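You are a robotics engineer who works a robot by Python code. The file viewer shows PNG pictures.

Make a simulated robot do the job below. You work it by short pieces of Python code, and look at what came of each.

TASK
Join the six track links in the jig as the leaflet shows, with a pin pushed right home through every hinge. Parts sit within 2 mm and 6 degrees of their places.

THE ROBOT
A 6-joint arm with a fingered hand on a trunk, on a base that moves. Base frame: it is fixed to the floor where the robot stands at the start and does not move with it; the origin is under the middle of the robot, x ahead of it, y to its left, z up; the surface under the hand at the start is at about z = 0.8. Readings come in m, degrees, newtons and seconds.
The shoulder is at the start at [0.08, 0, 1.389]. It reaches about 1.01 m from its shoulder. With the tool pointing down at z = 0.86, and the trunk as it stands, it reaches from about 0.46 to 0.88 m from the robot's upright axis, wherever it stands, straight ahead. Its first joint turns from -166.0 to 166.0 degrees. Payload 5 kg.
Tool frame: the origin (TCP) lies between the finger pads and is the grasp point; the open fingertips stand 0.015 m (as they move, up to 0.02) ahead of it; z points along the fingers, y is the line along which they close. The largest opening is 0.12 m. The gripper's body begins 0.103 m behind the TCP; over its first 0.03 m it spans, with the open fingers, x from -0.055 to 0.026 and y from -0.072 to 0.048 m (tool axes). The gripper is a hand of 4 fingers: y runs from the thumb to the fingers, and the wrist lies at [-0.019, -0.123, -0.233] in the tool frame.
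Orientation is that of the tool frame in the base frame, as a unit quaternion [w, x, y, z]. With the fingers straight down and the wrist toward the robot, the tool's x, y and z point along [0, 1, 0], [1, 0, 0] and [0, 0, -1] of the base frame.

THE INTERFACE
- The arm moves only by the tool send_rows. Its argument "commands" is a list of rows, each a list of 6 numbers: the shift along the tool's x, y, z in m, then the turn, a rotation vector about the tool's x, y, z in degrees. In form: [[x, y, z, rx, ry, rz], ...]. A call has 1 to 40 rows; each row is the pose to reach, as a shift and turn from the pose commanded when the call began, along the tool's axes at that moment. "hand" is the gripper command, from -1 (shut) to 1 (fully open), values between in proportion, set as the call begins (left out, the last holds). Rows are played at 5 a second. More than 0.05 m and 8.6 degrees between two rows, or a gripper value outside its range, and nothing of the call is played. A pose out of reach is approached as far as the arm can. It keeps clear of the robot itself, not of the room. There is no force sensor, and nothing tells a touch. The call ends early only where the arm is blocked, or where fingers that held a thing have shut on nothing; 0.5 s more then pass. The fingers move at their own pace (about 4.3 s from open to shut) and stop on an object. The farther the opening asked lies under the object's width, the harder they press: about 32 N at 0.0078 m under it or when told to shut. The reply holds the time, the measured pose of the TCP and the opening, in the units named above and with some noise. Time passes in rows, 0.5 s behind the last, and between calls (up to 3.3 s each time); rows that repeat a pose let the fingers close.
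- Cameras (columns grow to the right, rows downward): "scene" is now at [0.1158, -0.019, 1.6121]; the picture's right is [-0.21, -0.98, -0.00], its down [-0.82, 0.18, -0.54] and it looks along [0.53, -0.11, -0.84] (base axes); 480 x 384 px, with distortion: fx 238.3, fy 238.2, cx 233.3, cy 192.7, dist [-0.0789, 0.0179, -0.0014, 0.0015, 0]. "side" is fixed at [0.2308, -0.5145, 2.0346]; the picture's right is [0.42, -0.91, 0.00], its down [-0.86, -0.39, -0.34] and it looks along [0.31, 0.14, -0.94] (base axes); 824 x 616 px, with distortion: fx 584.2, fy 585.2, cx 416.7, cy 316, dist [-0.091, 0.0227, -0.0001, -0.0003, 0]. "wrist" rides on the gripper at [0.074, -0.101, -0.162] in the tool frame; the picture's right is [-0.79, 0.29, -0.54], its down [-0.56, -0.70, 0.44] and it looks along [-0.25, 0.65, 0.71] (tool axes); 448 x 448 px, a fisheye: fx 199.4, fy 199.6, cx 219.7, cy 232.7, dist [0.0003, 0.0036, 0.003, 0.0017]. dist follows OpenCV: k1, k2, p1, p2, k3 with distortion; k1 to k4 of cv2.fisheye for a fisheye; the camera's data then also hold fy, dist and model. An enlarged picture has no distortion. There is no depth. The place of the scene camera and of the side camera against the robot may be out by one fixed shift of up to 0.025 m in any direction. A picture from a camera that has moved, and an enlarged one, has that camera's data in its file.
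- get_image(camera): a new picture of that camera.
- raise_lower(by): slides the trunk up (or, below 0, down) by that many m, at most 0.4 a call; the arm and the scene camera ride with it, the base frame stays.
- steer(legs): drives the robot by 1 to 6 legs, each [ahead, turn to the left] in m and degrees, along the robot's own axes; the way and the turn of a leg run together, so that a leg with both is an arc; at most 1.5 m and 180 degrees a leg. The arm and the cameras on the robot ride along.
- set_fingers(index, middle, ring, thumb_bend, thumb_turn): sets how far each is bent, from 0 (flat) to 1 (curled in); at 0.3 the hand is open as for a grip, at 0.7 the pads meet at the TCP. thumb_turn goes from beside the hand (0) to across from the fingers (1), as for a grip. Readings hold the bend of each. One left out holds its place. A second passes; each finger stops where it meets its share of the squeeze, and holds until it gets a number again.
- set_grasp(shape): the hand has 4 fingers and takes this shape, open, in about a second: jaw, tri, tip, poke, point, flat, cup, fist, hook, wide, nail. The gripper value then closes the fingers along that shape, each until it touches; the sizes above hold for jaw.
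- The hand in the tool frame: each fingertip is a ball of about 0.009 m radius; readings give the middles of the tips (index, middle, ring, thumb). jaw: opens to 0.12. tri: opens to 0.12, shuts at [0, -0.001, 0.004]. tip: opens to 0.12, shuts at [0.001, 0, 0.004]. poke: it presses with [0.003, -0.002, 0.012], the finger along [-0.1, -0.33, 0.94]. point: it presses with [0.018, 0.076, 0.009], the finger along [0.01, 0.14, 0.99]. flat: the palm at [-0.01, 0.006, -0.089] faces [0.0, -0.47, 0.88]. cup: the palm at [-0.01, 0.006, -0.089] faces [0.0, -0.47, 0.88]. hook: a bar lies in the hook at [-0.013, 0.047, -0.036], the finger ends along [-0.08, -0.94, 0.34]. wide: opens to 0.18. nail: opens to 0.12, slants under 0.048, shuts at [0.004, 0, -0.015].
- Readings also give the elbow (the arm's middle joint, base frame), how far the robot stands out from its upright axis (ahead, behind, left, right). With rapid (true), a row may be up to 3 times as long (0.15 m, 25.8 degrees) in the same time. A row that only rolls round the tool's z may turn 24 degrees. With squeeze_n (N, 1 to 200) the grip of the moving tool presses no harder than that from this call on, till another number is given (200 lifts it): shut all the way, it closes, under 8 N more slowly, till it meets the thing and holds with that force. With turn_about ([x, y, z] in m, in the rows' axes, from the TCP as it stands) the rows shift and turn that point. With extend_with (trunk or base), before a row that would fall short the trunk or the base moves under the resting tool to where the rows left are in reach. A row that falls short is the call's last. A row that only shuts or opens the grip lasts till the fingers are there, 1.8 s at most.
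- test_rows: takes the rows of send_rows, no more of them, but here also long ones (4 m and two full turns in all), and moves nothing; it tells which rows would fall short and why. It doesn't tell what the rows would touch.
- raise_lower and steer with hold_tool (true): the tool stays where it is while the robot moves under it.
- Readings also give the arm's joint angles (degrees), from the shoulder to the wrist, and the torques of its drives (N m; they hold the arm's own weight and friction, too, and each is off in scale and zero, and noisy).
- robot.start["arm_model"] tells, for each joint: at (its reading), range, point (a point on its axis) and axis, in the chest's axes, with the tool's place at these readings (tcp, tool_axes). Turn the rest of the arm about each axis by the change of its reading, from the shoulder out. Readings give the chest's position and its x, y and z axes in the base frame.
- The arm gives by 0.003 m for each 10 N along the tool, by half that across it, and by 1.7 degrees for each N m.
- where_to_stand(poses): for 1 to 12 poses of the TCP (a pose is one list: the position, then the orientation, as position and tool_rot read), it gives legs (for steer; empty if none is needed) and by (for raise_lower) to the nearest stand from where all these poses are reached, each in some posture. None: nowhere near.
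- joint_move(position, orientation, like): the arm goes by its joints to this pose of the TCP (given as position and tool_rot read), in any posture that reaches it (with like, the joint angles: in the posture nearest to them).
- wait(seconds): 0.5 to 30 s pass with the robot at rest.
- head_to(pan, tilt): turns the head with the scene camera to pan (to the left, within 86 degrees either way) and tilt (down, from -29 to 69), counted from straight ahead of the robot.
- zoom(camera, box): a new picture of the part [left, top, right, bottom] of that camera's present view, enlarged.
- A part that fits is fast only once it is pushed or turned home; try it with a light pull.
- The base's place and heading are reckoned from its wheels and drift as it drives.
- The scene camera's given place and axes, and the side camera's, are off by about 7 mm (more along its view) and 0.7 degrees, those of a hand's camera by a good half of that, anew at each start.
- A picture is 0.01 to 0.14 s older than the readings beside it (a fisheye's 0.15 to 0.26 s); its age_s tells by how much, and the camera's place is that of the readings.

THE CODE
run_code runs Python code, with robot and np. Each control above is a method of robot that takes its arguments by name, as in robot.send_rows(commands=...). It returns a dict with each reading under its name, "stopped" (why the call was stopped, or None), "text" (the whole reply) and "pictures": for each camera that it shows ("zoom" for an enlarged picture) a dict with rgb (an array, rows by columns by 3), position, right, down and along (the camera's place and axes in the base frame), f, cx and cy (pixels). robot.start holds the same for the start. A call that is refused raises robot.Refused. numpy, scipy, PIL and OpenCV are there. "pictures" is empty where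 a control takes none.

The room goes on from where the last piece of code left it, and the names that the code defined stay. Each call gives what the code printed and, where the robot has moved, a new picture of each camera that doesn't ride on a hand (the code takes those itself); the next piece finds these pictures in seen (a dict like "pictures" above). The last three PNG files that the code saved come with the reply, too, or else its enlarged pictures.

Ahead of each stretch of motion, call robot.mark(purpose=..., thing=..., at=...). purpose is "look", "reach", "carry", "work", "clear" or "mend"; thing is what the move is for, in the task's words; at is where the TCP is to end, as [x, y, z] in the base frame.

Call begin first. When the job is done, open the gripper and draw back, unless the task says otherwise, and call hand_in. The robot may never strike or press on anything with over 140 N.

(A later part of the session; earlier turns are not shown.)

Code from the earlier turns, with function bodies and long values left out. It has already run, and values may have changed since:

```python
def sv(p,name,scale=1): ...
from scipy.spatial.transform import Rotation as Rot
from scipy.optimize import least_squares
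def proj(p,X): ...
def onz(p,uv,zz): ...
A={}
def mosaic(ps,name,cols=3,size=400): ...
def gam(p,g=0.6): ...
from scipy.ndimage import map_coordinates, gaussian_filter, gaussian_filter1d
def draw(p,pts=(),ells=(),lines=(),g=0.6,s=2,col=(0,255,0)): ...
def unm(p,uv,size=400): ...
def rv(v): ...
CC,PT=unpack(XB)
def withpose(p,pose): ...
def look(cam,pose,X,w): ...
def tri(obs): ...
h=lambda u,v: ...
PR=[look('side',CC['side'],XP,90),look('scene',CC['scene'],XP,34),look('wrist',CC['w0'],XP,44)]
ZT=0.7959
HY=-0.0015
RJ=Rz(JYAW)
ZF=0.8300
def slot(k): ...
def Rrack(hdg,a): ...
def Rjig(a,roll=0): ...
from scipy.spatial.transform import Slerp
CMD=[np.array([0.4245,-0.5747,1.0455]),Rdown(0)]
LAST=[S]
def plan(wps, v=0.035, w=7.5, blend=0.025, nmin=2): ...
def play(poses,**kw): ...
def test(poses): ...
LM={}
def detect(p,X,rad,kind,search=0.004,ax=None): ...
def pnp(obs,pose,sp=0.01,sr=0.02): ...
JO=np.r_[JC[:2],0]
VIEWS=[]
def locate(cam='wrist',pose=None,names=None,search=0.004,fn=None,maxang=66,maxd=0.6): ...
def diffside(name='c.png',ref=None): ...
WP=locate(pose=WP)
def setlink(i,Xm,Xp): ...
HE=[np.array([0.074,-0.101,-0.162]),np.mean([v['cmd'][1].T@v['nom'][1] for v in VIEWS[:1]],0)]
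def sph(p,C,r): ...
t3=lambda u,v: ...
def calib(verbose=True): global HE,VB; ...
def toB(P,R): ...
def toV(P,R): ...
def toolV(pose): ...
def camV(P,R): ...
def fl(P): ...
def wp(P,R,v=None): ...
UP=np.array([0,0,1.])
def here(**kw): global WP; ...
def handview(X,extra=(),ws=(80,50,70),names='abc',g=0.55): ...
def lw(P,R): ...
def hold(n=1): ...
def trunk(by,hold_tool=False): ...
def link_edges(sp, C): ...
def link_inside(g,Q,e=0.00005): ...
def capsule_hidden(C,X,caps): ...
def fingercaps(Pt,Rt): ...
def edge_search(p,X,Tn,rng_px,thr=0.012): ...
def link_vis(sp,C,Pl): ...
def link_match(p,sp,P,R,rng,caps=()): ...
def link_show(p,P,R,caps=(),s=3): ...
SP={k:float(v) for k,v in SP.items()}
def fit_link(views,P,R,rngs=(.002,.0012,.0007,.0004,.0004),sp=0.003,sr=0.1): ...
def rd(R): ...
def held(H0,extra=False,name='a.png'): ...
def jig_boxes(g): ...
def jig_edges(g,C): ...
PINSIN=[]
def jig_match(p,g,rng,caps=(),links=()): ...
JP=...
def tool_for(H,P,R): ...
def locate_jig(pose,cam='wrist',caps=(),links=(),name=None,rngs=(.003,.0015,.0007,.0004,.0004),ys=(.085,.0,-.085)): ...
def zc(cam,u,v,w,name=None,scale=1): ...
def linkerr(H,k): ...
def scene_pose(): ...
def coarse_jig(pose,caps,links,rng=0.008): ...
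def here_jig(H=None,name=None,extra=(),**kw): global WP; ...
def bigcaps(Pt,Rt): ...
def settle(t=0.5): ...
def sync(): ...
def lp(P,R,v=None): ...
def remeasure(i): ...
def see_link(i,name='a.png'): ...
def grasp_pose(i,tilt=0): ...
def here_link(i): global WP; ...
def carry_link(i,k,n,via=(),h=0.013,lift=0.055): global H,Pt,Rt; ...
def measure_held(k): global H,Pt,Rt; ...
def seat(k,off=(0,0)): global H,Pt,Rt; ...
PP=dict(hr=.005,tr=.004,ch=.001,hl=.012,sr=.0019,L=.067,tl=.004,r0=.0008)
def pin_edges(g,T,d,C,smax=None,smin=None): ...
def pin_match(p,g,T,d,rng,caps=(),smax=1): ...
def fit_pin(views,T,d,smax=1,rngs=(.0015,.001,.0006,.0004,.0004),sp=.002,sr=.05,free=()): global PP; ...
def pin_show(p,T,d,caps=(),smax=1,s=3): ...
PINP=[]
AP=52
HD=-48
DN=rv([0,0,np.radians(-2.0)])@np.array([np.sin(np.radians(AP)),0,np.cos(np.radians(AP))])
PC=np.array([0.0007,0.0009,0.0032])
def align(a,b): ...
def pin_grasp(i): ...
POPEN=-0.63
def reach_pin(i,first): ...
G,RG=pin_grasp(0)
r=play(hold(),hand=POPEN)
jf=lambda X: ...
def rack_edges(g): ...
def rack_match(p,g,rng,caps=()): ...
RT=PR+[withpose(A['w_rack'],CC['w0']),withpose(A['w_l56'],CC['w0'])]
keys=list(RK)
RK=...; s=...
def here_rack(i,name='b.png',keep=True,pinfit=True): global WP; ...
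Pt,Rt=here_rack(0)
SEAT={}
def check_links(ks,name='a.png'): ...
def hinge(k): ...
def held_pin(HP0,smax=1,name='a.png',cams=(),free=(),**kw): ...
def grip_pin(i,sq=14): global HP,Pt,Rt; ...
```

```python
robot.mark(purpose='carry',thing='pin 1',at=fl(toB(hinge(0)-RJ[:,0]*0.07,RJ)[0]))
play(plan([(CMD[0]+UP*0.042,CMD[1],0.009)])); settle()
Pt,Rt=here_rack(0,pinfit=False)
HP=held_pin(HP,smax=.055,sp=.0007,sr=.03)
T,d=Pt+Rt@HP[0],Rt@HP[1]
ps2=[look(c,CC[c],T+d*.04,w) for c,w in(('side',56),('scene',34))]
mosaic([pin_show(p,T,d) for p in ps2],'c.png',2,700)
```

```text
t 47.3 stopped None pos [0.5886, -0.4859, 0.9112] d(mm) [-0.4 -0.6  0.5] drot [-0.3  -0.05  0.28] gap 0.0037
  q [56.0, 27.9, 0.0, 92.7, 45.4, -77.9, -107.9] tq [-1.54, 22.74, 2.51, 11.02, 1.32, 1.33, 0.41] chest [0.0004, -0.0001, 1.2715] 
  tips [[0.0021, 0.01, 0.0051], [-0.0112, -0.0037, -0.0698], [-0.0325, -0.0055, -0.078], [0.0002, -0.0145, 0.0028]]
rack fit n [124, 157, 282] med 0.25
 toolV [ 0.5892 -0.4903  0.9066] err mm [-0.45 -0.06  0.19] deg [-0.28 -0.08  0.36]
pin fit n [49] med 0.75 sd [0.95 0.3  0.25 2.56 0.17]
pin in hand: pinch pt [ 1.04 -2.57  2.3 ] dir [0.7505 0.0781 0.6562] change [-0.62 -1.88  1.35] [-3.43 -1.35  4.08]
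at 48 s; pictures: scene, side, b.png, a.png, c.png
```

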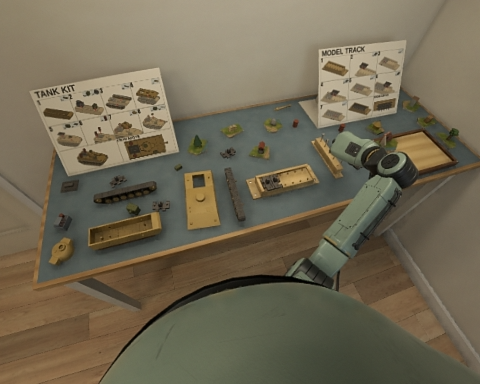

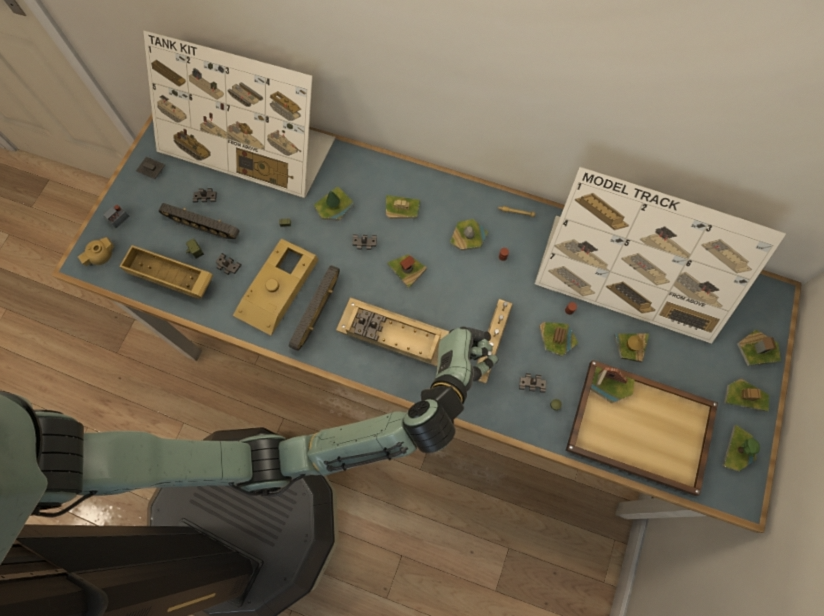

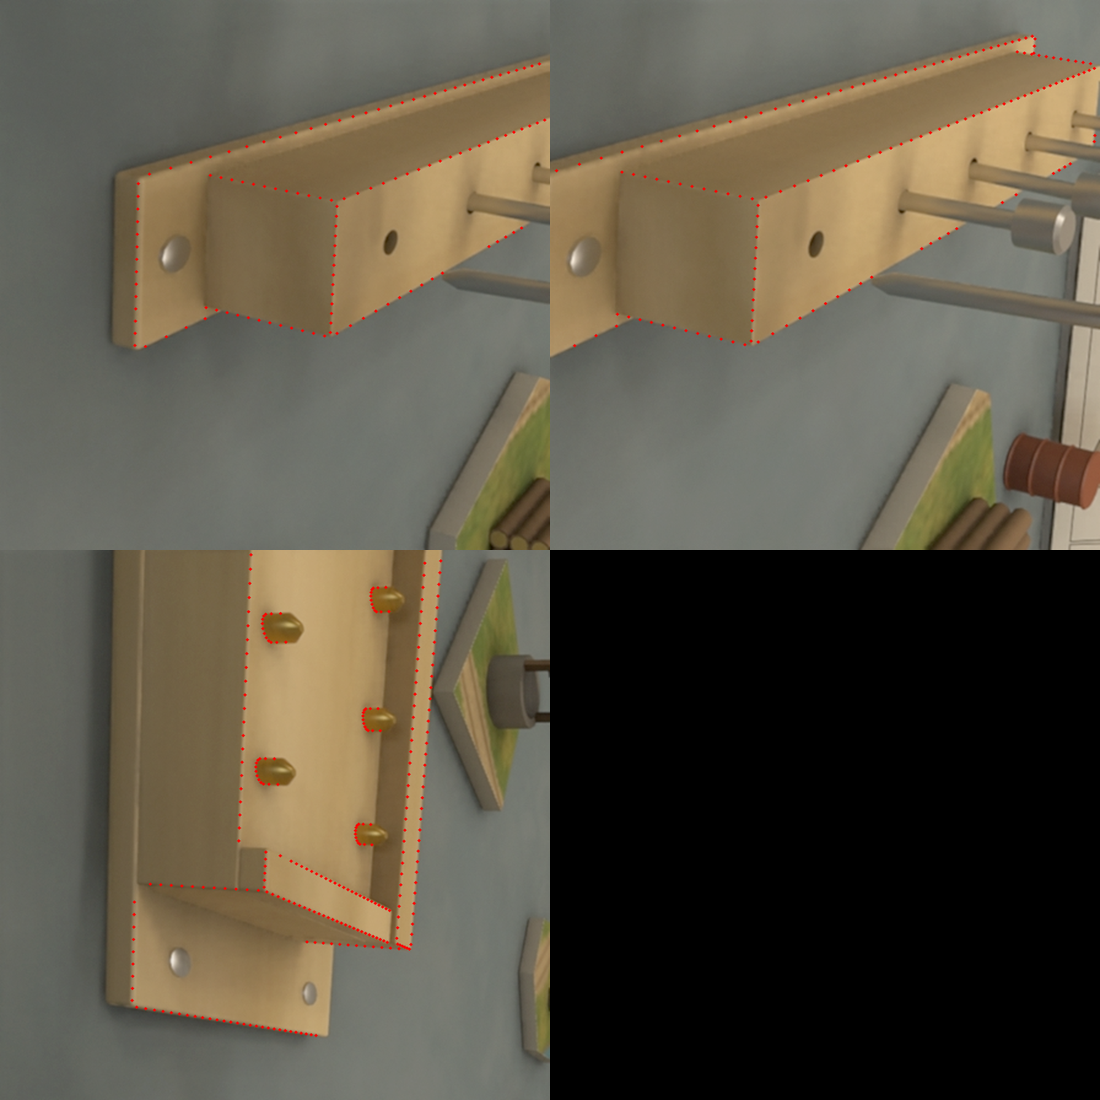

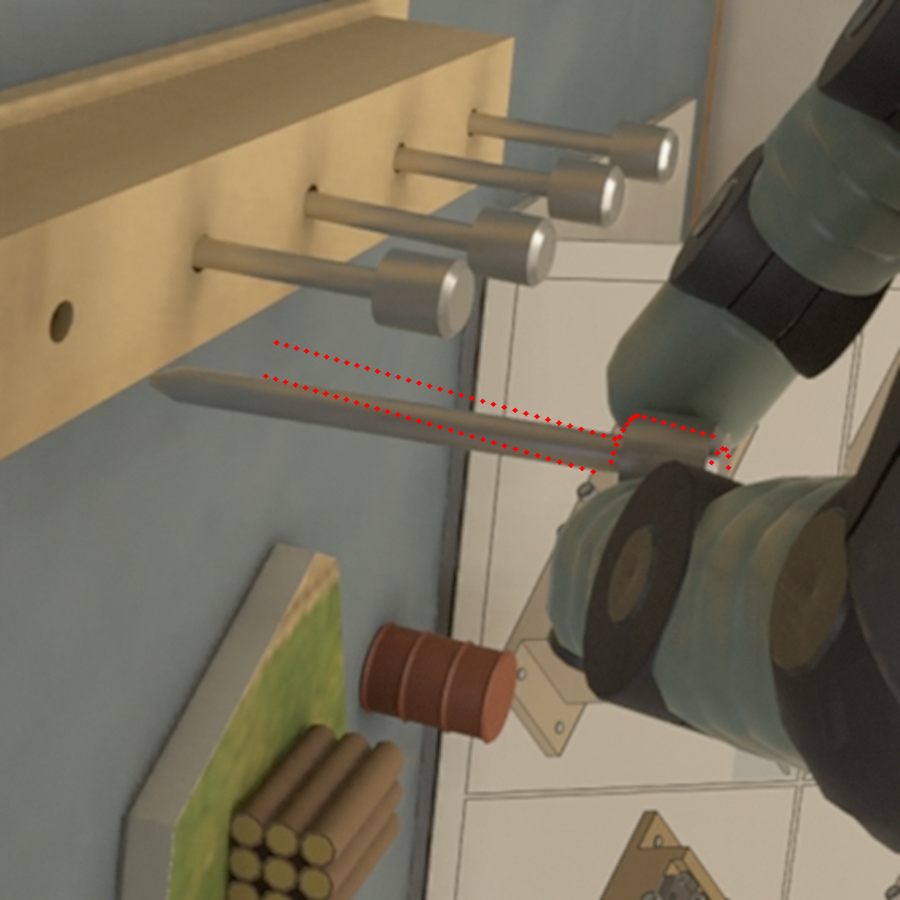

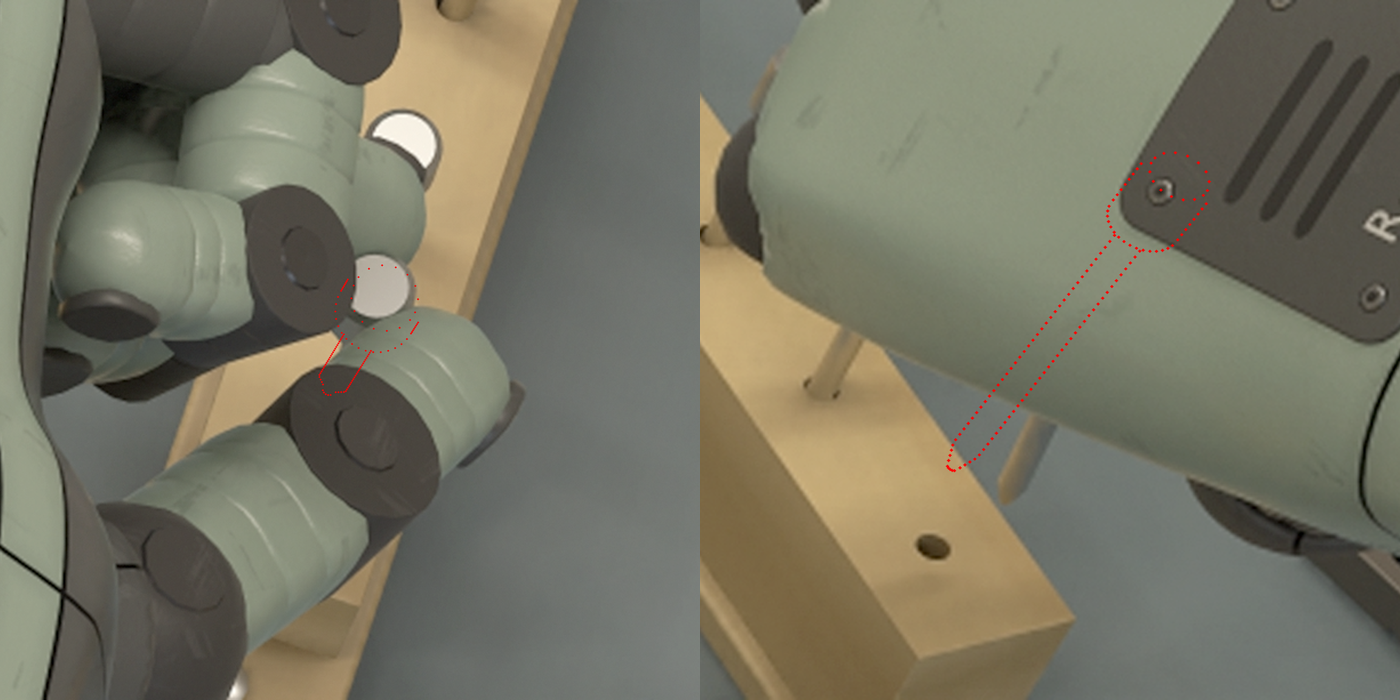

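```python
scene_pose(); ps2[1]=withpose(ps2[1],CC['scene'])
T0,d0=Pt+Rt@np.array([.00175,-.00115,.00087])-0.005*Rt@[0.7681,-0.0148,0.6402],Rt@[0.7681,-0.0148,0.6402]
pw=look('wrist',WP,T0+d0*.028,84)
tip,e1=tri([(pw,np.array([150,379])*448/900),(ps2[1],unm(ps2[1],(1004,499),700))]); top,e2=tri([(pw,np.array([724,457])*448/900),(ps2[0],unm(ps2[0],(381,287),700))])
print(tip,e1,top,e2,np.linalg.norm(tip-top))
PP['L']=float(np.linalg.norm(tip-top)); PP['tl']=.003; PP['r0']=.0006
d=(tip-top)/PP['L']
vs=[(pw,fingercaps(Pt,Rt)),(ps2[0],[(top+d*.004+[-.004,0,0],top+d*.07,.005,.005)]),(ps2[1],[(top,top+d*.038,.008,.008)])]
T,d=fit_pin(vs,top,d,rngs=(.0006,.0004,.0004),free=('L','tl','r0')); print(PP)
mosaic([pin_show(p,T,d,c) for p,c in vs],'a.png',3,650)
HP=(Rt.T@(T-Pt),Rt.T@d); print(np.round((HP[0]+HP[1]*.005)*1000,2),HP[1],DN)
```

```text
locate {'L0_0': 0.02, 'L0_1': 0.09, 'L1_0': 0.06, 'L1_1': 0.05, 'L2_0': 0.06, 'L2_1': 0.04, 'sj0': 0.21, 'sj1': 0.02} sd [0.54 0.57 0.53 0.03 0.05 0.02]
[ 0.5859 -0.494   0.8444] [0.4, 0.4] [ 0.5889 -0.4911  0.9095] [4.8, 7.2] 0.06522908657257279
pin fit n [111, 16, 40] med 0.15 sd [0.04 0.02 0.04 0.09 0.03]
{'hr': 0.0049590472352323, 'tr': 0.0040323832637590385, 'ch': 0.001, 'hl': 0.009999077952756168, 'sr': 0.0019570747836582325, 'L': 0.06525666316807115, 'tl': 0.0026012306178382354, 'r0': 0.0010243539693457224}
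[ 1.19 -1.69  1.34] [ 0.7771 -0.0743  0.6249] [ 0.7875 -0.0275  0.6157]
at 48 s; pictures: a.png
```

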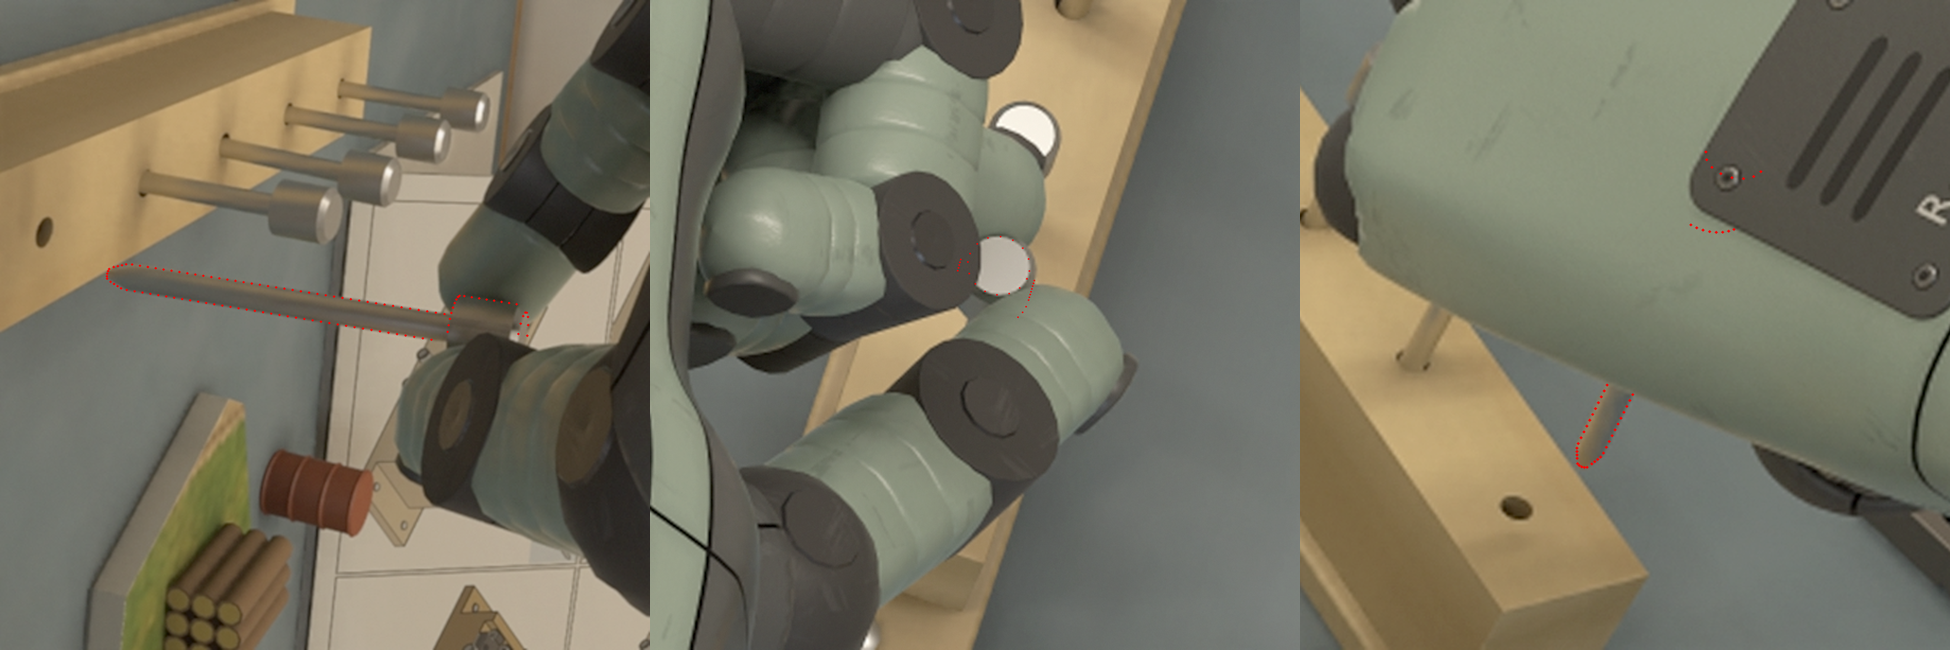

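```python
EX=RJ[:,0]
def pin_tool(HP,k,depth,roll=0,off=(0,0),a=None):
    R=Rjig(AP,roll); R=align(R@HP[1],EX)@R; T=hinge(k)+RJ@[depth-PP['L'],off[0],off[1]]; return T-R@HP[0],R
def clearance(ps,pts):
    for nm,q in pts.items():
        X=np.array([jf(toV(*p)[0]+toV(*p)[1]@q) for p in ps]); print(nm,np.round((X-[0,0,ZT])*1000).astype(int)[::2].tolist())
def pin_path(k,roll=0):
    G,RG=pin_tool(HP,k,-0.006,roll); Rb=toB(G,RG)[1]; sl=Slerp([0,1],Rot.from_matrix([CMD[1],Rb]))
    return plan([(toB(G+UP*0.03-EX*0.006-RJ[:,1]*0.03,RG)[0],sl(0.9).as_matrix()),wp(G,RG,0.014)])
ps=pin_path(0); r=test(ps)
clearance(ps,{'tip':HP[0]+HP[1]*PP['L'],'cam':HE[0],'knuckle':np.array([-.05,.035,-.025]),'tcp':np.zeros(3)})
```

```text
test 23 every row is in reach
fingertips at the last pose, as now bent (base frame): [[0.47, -0.242, 0.837], [0.412, -0.229, 0.888], [0.39, -0.227, 0.88], [0.466, -0.218, 0.838]]
tip [[1, -205, 48], [-4, -173, 44], [-9, -138, 42], [-12, -105, 42], [-15, -74, 44], [-18, -46, 47], [-22, -20, 51], [-27, 2, 55], [-34, 22, 60], [-40, 39, 60], [-36, 52, 47], [-34, 58, 39]]
cam [[-184, -121, 153], [-184, -78, 148], [-180, -30, 147], [-174, 15, 152], [-166, 53, 160], [-157, 86, 173], [-150, 112, 187], [-144, 132, 203], [-143, 146, 218], [-143, 154, 228], [-137, 160, 221], [-134, 162, 217]]
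knuckle [[38, -194, 166], [23, -185, 165], [4, -173, 161], [-18, -160, 153], [-41, -144, 143], [-65, -125, 131], [-89, -102, 116], [-113, -76, 100], [-135, -45, 83], [-152, -13, 65], [-154, 13, 40], [-153, 26, 27]]
tcp [[4, -203, 110], [-6, -181, 106], [-18, -155, 101], [-31, -128, 97], [-43, -102, 92], [-55, -76, 87], [-67, -50, 83], [-79, -24, 78], [-91, 3, 74], [-100, 28, 66], [-98, 48, 49], [-96, 57, 39]]
at 48 s; pictures: scene, side
```

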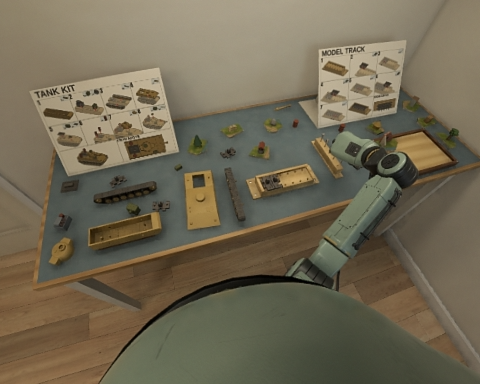

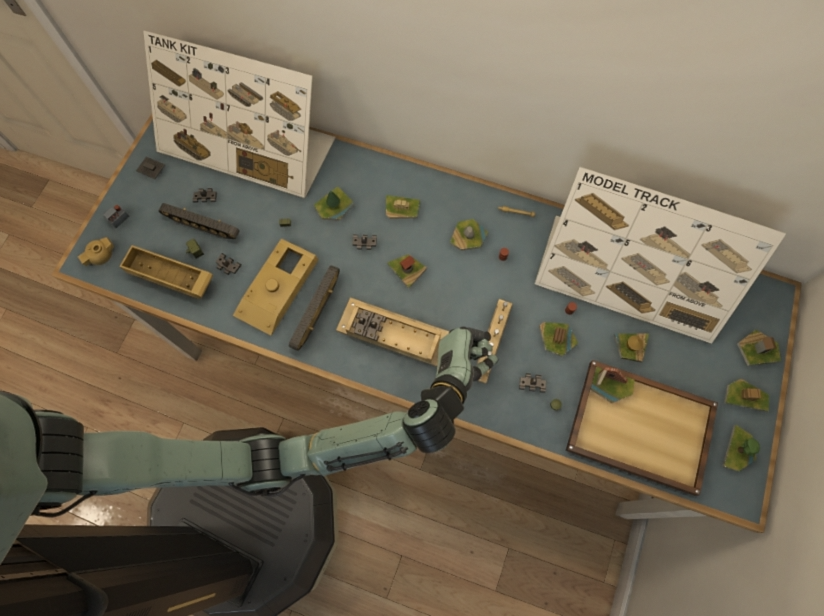

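```python
def pin_path(k,roll=0):
    G,RG=pin_tool(HP,k,-0.006,roll); P0_,R0_=toV(*CMD); sl=Slerp([0,1],Rot.from_matrix([R0_,RG])); tp_=HP[0]+HP[1]*PP['L']
    a=jf(P0_+R0_@tp_); e=jf(G+RG@tp_)
    b=np.array([min(a[0]-0.05,-0.01),a[1]+0.04,ZT+0.075+max(0,a[0])*0.25]); c=np.array([-0.07,e[1]-0.04,ZT+0.058]); w=[]
    for u in np.linspace(0,1,17)[1:]:
        X=JO+RJ@((1-u)**3*a+3*u*(1-u)**2*b+3*u*u*(1-u)*c+u**3*e); R=sl(u).as_matrix(); w.append(wp(X-R@tp_,R))
    return plan(w,w=7.0)
ps=pin_path(0); r=test(ps); assert 'every row' in r['text']
clearance(ps,{'tip':HP[0]+HP[1]*PP['L'],'tcp':np.zeros(3)})
def tipclear(ps):
    m=1
    for p in ps[:-3]:
        P_,R_=toV(*p); X=jf(P_+R_@(HP[0]+HP[1]*PP['L'])); m=min(m,max(-0.028-X[0],-0.096-X[1],X[2]-0.858))
    print('tip clearance',round(m,4)); return m
assert tipclear(ps)>0.008
play(ps); settle()
Pt,Rt=here_jig(None,'b.png')
T,d=Pt+Rt@HP[0],Rt@HP[1]
ps2=[look(c,po,T+d*.04,w) for c,po,w in(('wrist',WP,100),('side',CC['side'],60),('scene',CC['scene'],40))]
mosaic([pin_show(p,T,d) for p in ps2],'c.png',3,650)
```

```text
test 23 every row is in reach
fingertips at the last pose, as now bent (base frame): [[0.47, -0.242, 0.837], [0.412, -0.229, 0.888], [0.39, -0.227, 0.88], [0.466, -0.218, 0.838]]
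tip [[0, -208, 49], [-11, -194, 55], [-23, -172, 59], [-33, -146, 61], [-41, -116, 62], [-47, -84, 61], [-50, -51, 59], [-51, -20, 56], [-50, 9, 52], [-46, 33, 47], [-38, 51, 42], [-34, 58, 39]]
tcp [[3, -206, 111], [-13, -201, 116], [-32, -188, 119], [-50, -168, 117], [-66, -143, 112], [-81, -114, 104], [-92, -81, 94], [-101, -47, 82], [-105, -14, 70], [-105, 18, 57], [-100, 45, 45], [-96, 57, 39]]
tip clearance 0.0143
t 52.9 stopped None pos [0.4643, -0.2326, 0.8395] d(mm) [-0.6 -1.1  0. ] drot [-0.03  0.02  0.04] gap 0.0037
  q [26.5, -14.4, 0.0, 135.2, -18.7, -72.7, 73.8] tq [-0.81, 5.8, 2.57, 11.71, -0.5, 1.86, 0.18] chest [0.0004, 0.0001, 1.2715] 
  tips [[0.0021, 0.01, 0.0051], [-0.0112, -0.0037, -0.0698], [-0.0325, -0.0055, -0.078], [0.0007, -0.0133, 0.003]]
coarse [25.8891 -0.0003  0.0004]
jig fit n 761 med 0.48 sd [0.14 0.09 0.14 0.02 0.04 0.02]
 toolV [ 0.4671 -0.2356  0.836 ] err mm [-0.    0.01  0.76] deg [-0.2   0.4  -0.06]
at 53 s; pictures: scene, side, b.png, c.png
```

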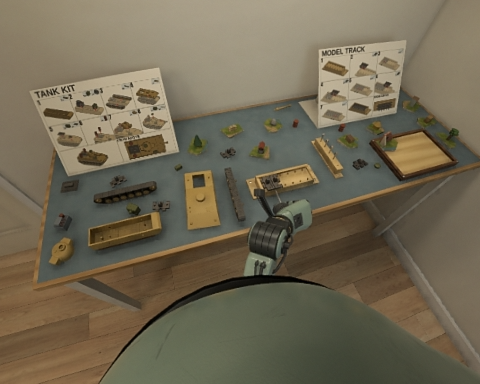

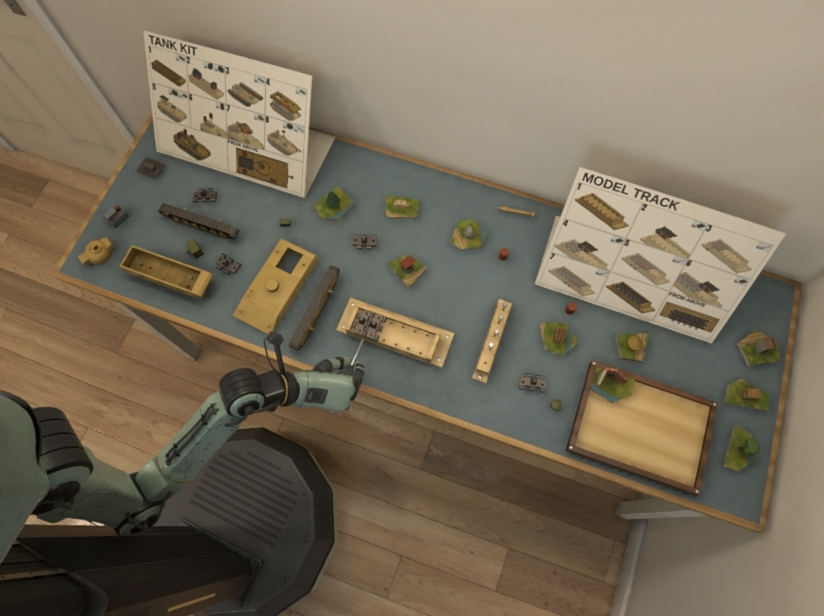

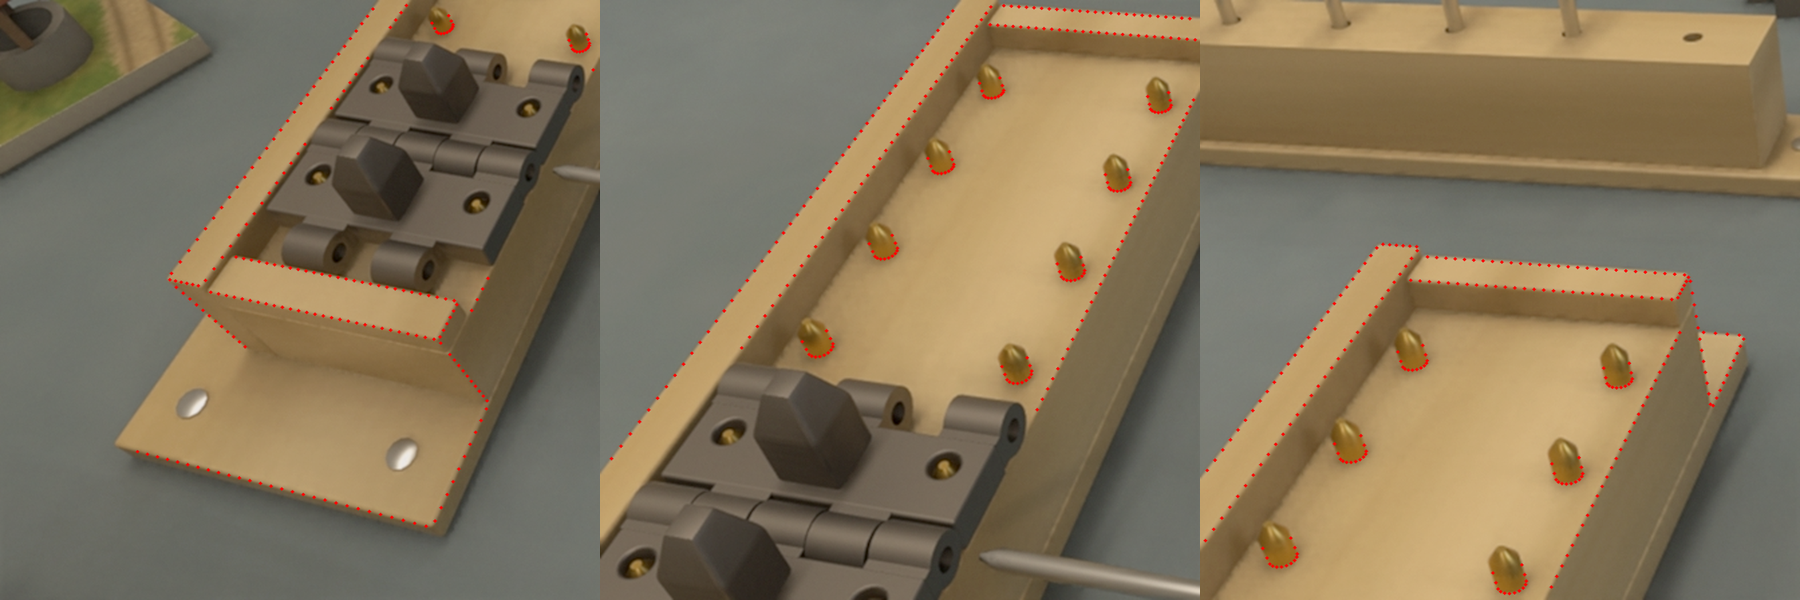

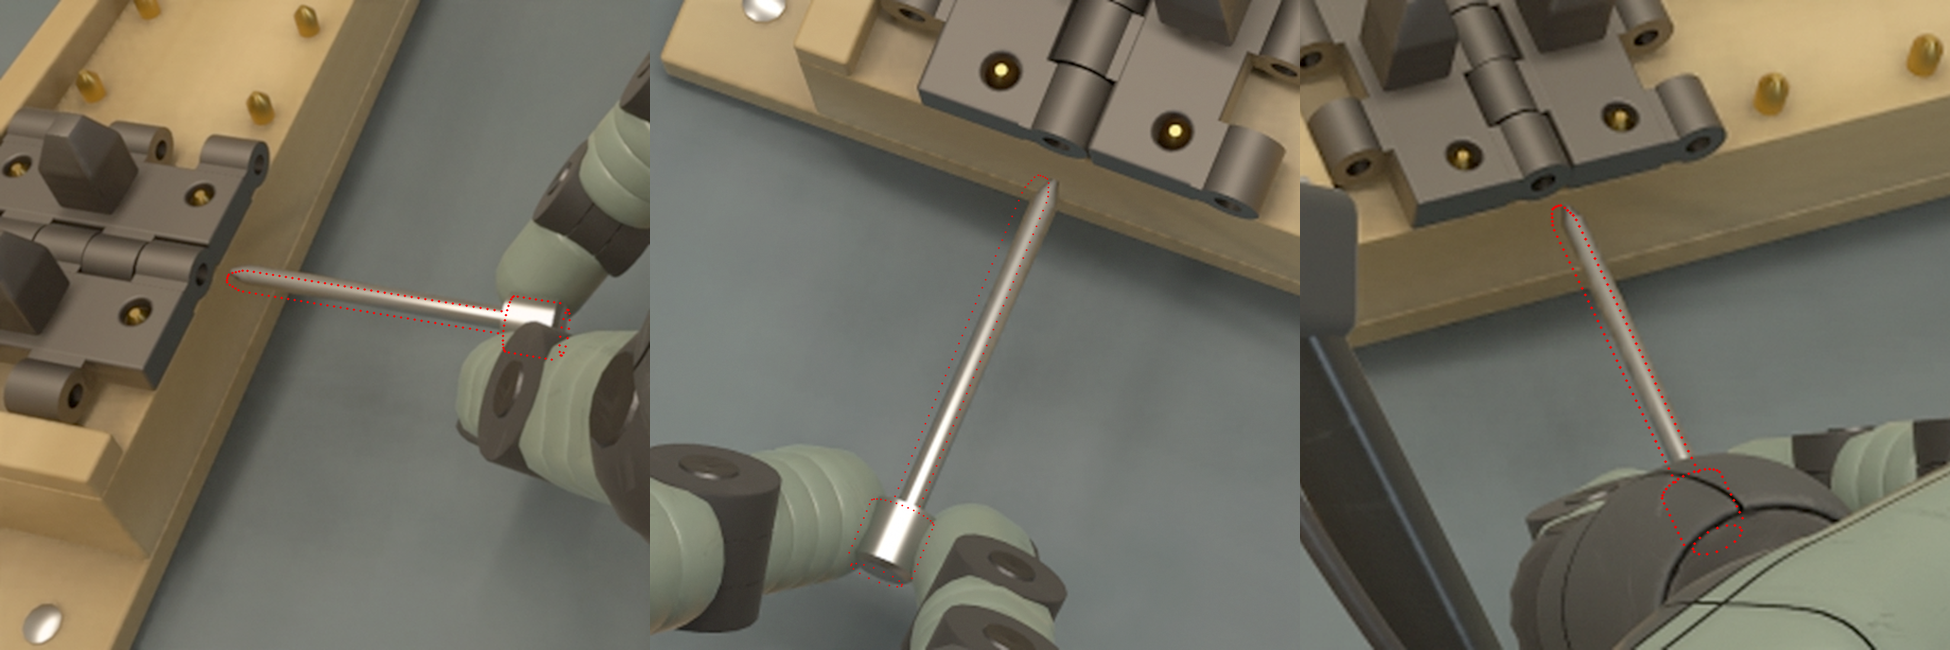

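```python
def shaft_line(p,T,d,s0=.013,s1=.059,caps=(),r0=.0025,r1=.007):
    g=gaussian_filter(np.log(p['rgb'].astype(float)+15),(0.7,0.7,0))
    ss=np.linspace(s0,s1,46); X=T+ss[:,None]*d
    if len(caps): ss=ss[~capsule_hidden(p['position'],X,caps)]; X=T+ss[:,None]*d
    if len(ss)<8: return None
    e2=np.cross(d,p['position']-T); e2/=np.linalg.norm(e2); st=.00005; oo=np.arange(-.011,.011,st)
    uv=proj(p,(X[:,None]+oo[None,:,None]*e2).reshape(-1,3)); im=np.stack([map_coordinates(g[...,c],[uv[:,1],uv[:,0]],order=1,mode='nearest') for c in range(3)],-1).reshape(len(ss),len(oo),3)
    gr=gaussian_filter1d(im,1.5,axis=1,order=1); lum=gr.mean(2,keepdims=True); m=np.sqrt(lum[...,0]**2+9*((gr-lum)**2).mean(2)); m=np.clip(m-gaussian_filter1d(m,10,axis=1),0,None); m=np.sqrt(m)
    w=int(round(PP['sr']/st)); best=(-1,); u=(ss-.005)/(PP['L']-.005); rows=np.arange(len(ss)); bs=np.arange(-r1,r1,st*2)
    for a in np.arange(-r0,r0,st*2):
        c=np.round((a*(1-u)[None]+bs[:,None]*u[None]-oo[0])/st).astype(int); sc=m[rows,c-w].mean(1)*m[rows,c+w].mean(1); j=sc.argmax()
        if sc[j]>best[0]: best=(sc[j],a,bs[j])
    return e2,best[1],best[2],u.min(),u.max(),best[0]
def coarse_pin(vs,T,d,**kw):
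    e1=np.cross(d,[.3,.8,.2]); e1/=np.linalg.norm(e1); B=np.array([e1,np.cross(d,e1)]); Am=[];b=[]
    for p,c in vs:
        o=shaft_line(p,T,d,caps=c,**kw)
        if o is None: continue
        print('  line',np.round(np.array(o[1:3])*1000,2),round(o[5]*1e3,2))
        for u in o[3:5]: Am.append(np.r_[(1-u)*(B@o[0]),u*(B@o[0])]/.0001); b.append(((1-u)*o[1]+u*o[2])/.0001)
    x=np.linalg.lstsq(np.vstack(Am+[np.diag([1/.0007]*2+[1/.002]*2)]),np.r_[b,np.zeros(4)],rcond=None)[0]
    a=T+d*.005+x[:2]@B; e=T+d*PP['L']+x[2:]@B; dn=(e-a)/np.linalg.norm(e-a); return a-dn*.005,dn
def mouth(p,k):
    X=hinge(k).copy(); th=np.linspace(0,2*np.pi,32,endpoint=False); c=np.c_[0*th,np.cos(th),np.sin(th)]@RJ.T; tn=np.c_[0*th,-np.sin(th),np.cos(th)]@RJ.T
    v=p['position']-X; v/=np.linalg.norm(v); e2=np.cross(EX,v); e2/=np.linalg.norm(e2); e3=np.cross(v,e2); X0=X.copy()
    for rng in(.0007,.0004,.0003):
        q,nv,ok,w=edge_search(p,X+c*.00215,tn,rng*p['f']/np.linalg.norm(X-p['position']))
        s=least_squares(lambda x:(((proj(p,X+x[0]*e2+x[1]*e3+c*(.00215+x[2]))-q)*nv).sum(1)*w)[ok],np.zeros(3),x_scale=1e-3,loss='cauchy',f_scale=.5); X=X+s.x[0]*e2+s.x[1]*e3
    return np.round([(X-X0)@e2*1000,(X-X0)@e3*1000,(.00215+s.x[2])*1000],2),np.round(RJ.T@e2,2)
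def measure_pin(k,smax=1,free=(),coarse=True,name='c.png'):
    global HP
    Pt,Rt=toolV(WP); T,d=Pt+Rt@HP[0],Rt@HP[1]; caps=bigcaps(Pt,Rt)[:8]+[(WP[0],WP[0]-WP[1][:,2]*.03,.022,.022)]
    vs=[(look('wrist',WP,T+d*.04,92),fingercaps(Pt,Rt)),(look('side',CC['side'],T+d*.04,60),()),(look('scene',CC['scene'],T+d*.04,36),caps)]
    if coarse: T,d=coarse_pin(vs,T,d,s1=min(.059,smax))
    T,d=fit_pin(vs,T,d,smax=smax,rngs=(.0004,.0004,.0003),free=free)
    mosaic([pin_show(p,T,d,c,smax) for p,c in vs],name,3,650)
    HPn=(Rt.T@(T-Pt),Rt.T@d); print('in hand',np.round((HPn[0]+HPn[1]*.005)*1000,2),HPn[1],'turn',rd(align(HP[1],HPn[1]))); HP=HPn
    print('tip vs mouth',np.round(RJ.T@(T+d*PP['L']-hinge(k))*1000,2),'head',np.round(RJ.T@(T-hinge(k))*1000,2))
    if smax==1: print('mouth',[mouth(p,k) for p,c in vs])
    return vs
scene_pose(); PP['tl']=.004; PP['r0']=.0006
vs=measure_pin(0,free=('L','tl','r0')); print(PP)
```

```text
locate {'L0_0': 0.04, 'L0_1': 0.04, 'L1_0': 0.07, 'L1_1': 0.04, 'L2_0': 0.03, 'L2_1': 0.01, 'L4_0': 0.07, 'L4_1': 0.09, 'sj0': 0.28} sd [0.53 0.41 0.49 0.02 0.05 0.01]
  line [0.8 1.2] 3.66
  line [0.5 1.8] 9.3
  line [0.7 1.4] 4.36
pin fit n [91, 129, 67] med 0.33 sd [0.03 0.03 0.09 0.12 0.06]
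in hand [ 1.78 -1.08  1.6 ] [ 0.7723 -0.0571  0.6326] turn [-0.65 -0.51  0.75]
tip vs mouth [-5.75 -1.75 -0.07] head [-70.68  -0.56   0.98]
mouth [(array([ 0.1 , -0.08,  2.09]), array([-0.  , -0.86,  0.5 ])), (array([ 0.02, -0.22,  2.06]), array([-0.  , -0.98, -0.2 ])), (array([ 0.02, -0.13,  2.03]), array([-0.  , -0.93,  0.38]))]
{'hr': 0.0049590472352323, 'tr': 0.0040323832637590385, 'ch': 0.001, 'hl': 0.009999077952756168, 'sr': 0.0019570747836582325, 'L': 0.06495069923901074, 'tl': 0.005170114908318585, 'r0': 0.00035884241623368023}
at 53 s; pictures: c.png
```

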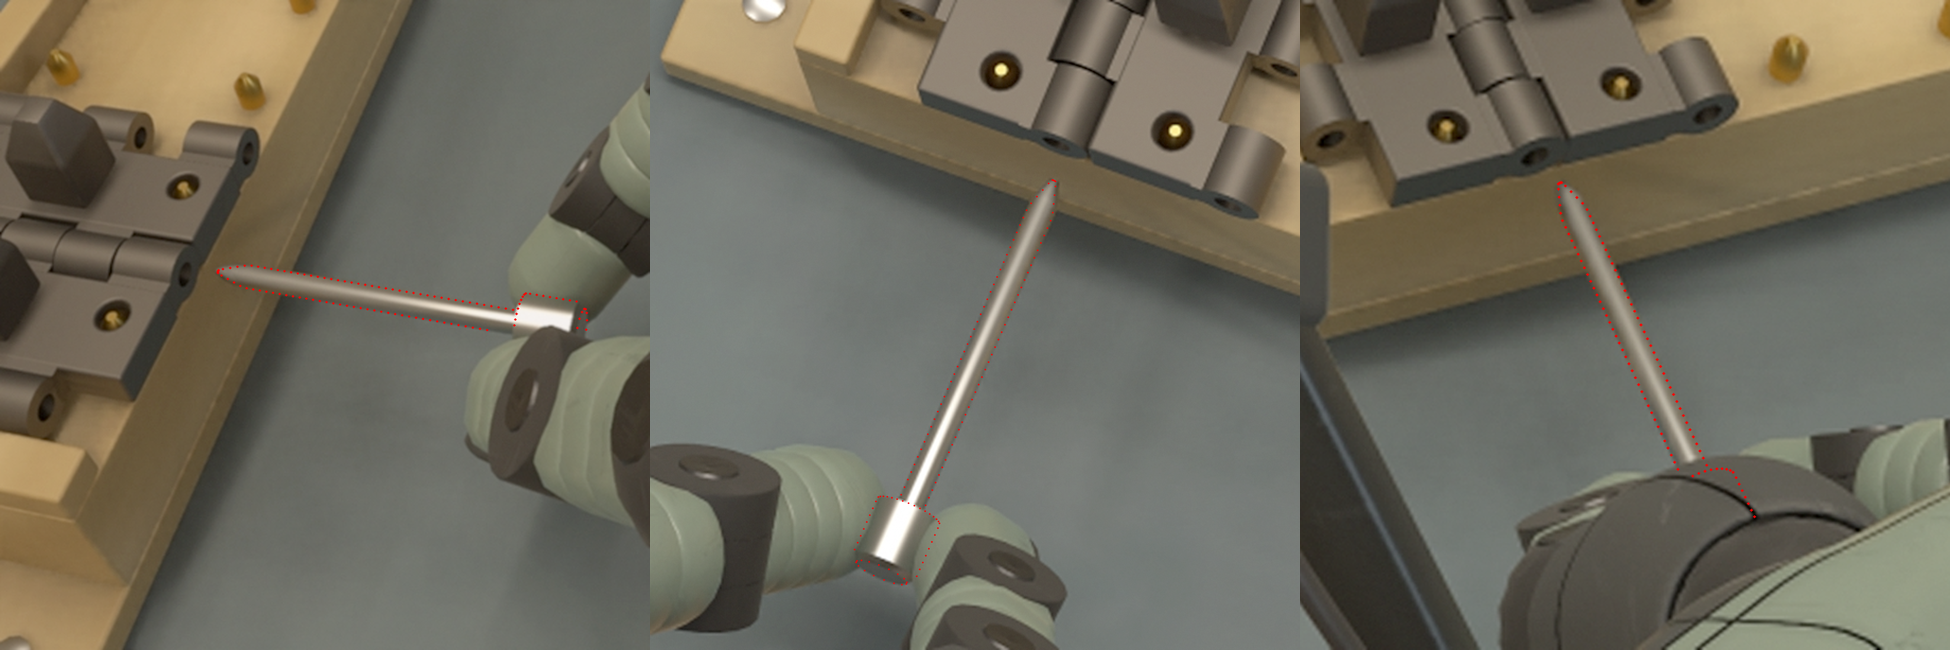

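```python
PP['L']=.065
def pin_to(k,depths,v=0.004,roll=0,off=(0,0),**kw):
    sync(); w=[]
    for dp in depths:
        dp,ro,vv=(dp+(roll,v)[len(dp)-1:]) if isinstance(dp,tuple) else (dp,roll,v)
        w.append(lp(*pin_tool(HP,k,dp,ro,off),vv))
    play(plan(w),**kw); settle()
robot.mark(purpose='work',thing='pin 1',at=fl(toB(*pin_tool(HP,0,0.05))[0]))
pin_to(0,[-0.002,0.0015],0.003)
Pt,Rt=here_jig(); vs=measure_pin(0,smax=.061)
```

```text
t 54.5 stopped None pos [0.471, -0.2316, 0.8383] d(mm) [-1.  -1.3 -0.3] drot [ 0.07  0.11 -0.17] gap 0.0036
  q [26.6, -13.9, 0.0, 134.5, -17.6, -71.6, 73.6] tq [-1.13, 6.91, 2.42, 11.33, -0.5, 1.72, 0.21] chest [0.0004, 0.0001, 1.2715] 
  tips [[0.0021, 0.01, 0.0051], [-0.0112, -0.0037, -0.0698], [-0.0325, -0.0055, -0.078], [0.002, -0.014, 0.0034]]
coarse [25.7808  0.0004 -0.0003]
jig fit n 748 med 0.27 sd [0.12 0.09 0.13 0.02 0.03 0.02]
 toolV [ 0.4749 -0.2343  0.8354] err mm [0.62 0.16 1.09] deg [-0.19  0.45 -0.26]
  line [-0.   0.2] 3.01
  line [-0.2  0.1] 6.66
  line [ 0.1 -0.2] 3.75
pin fit n [76, 110, 52] med 0.33 sd [0.03 0.03 0.09 0.14 0.06]
in hand [ 1.87 -1.22  1.4 ] [ 0.7703 -0.0533  0.6355] turn [-0.15 -0.2   0.16]
tip vs mouth [ 2.08 -0.21  0.28] head [-62.91   0.26   0.56]
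at 55 s; pictures: scene, side, c.png
```

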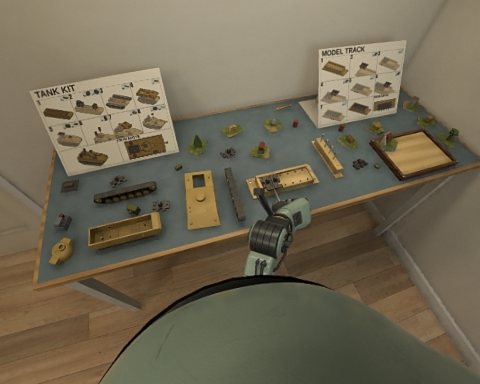

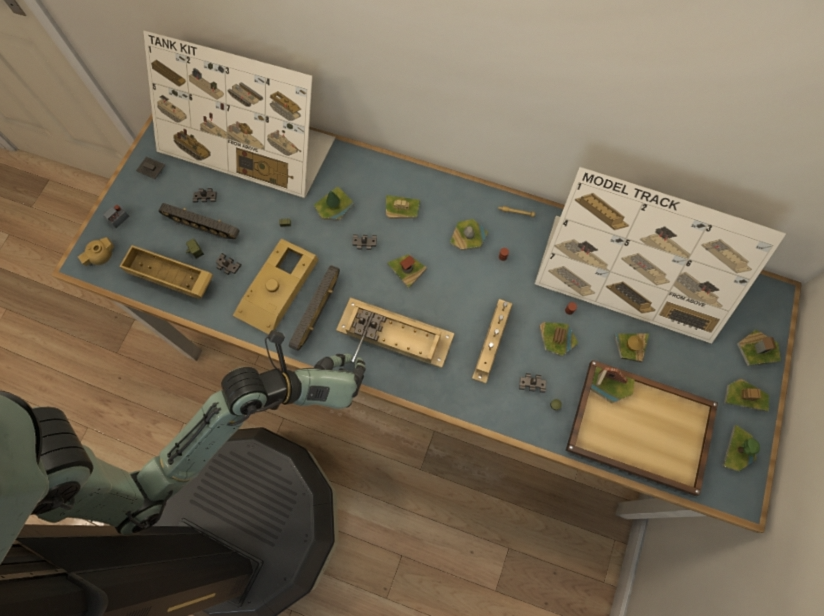

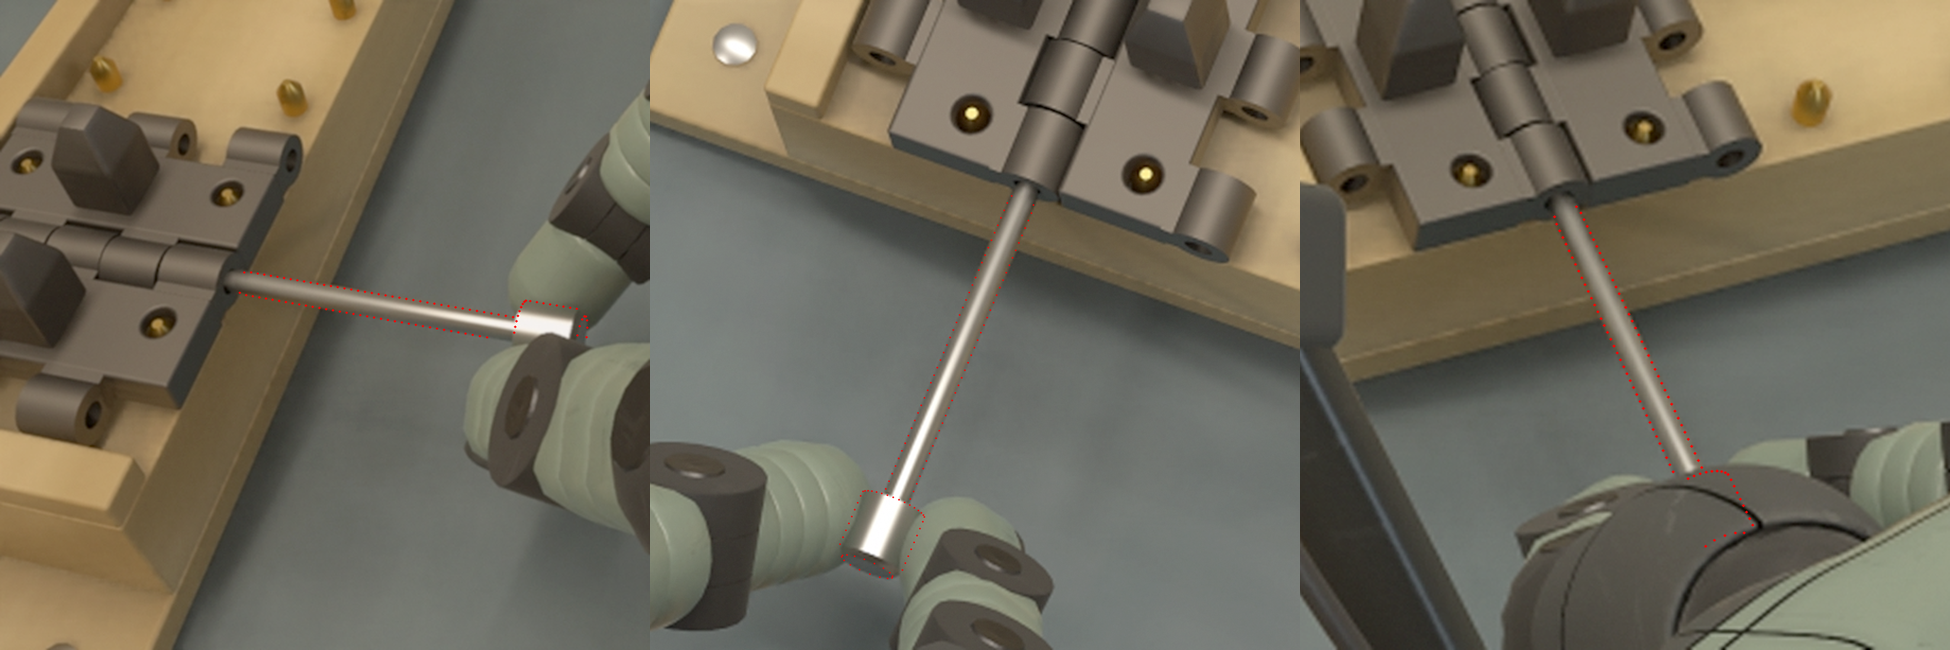

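```python
pin_to(0,[0.030],0.004,off=(0,-0.0002))
Pt,Rt=here_jig(); vs=measure_pin(0,smax=.033)
```

```text
t 56.9 stopped None pos [0.4997, -0.2297, 0.8377] d(mm) [-0.2 -1.6 -0.1] drot [-0.03 -0.26 -0.26] gap 0.005
  q [24.1, -10.8, 0.0, 131.4, -19.2, -71.8, 75.6] tq [-0.94, 7.68, 2.63, 11.77, -0.53, 1.62, 0.12] chest [0.0005, 0.0, 1.2715] 
  tips [[0.0021, 0.01, 0.0051], [-0.0112, -0.0037, -0.0698], [-0.0325, -0.0055, -0.078], [0.0, -0.0138, 0.0031]]
coarse [25.6502  0.0004 -0.0003]
jig fit n 744 med 0.35 sd [0.14 0.08 0.12 0.02 0.04 0.02]
 toolV [ 0.5021 -0.2325  0.8341] err mm [-0.06  0.02  0.59] deg [-0.27  0.25 -0.25]
  line [ 0.1 -0.7] 3.02
  line [ 0.1 -2.1] 4.21
  line [-0.9  1.9] 1.96
pin fit n [39, 70, 25] med 0.41 sd [0.04 0.05 0.11 0.31 0.19]
in hand [ 1.53 -1.22  0.83] [ 0.769  -0.0738  0.635 ] turn [ 0.75 -0.02 -0.91]
tip vs mouth [28.67  1.21 -0.3 ] head [-36.31  -0.14  -0.49]
at 57 s; pictures: scene, side, c.png
```

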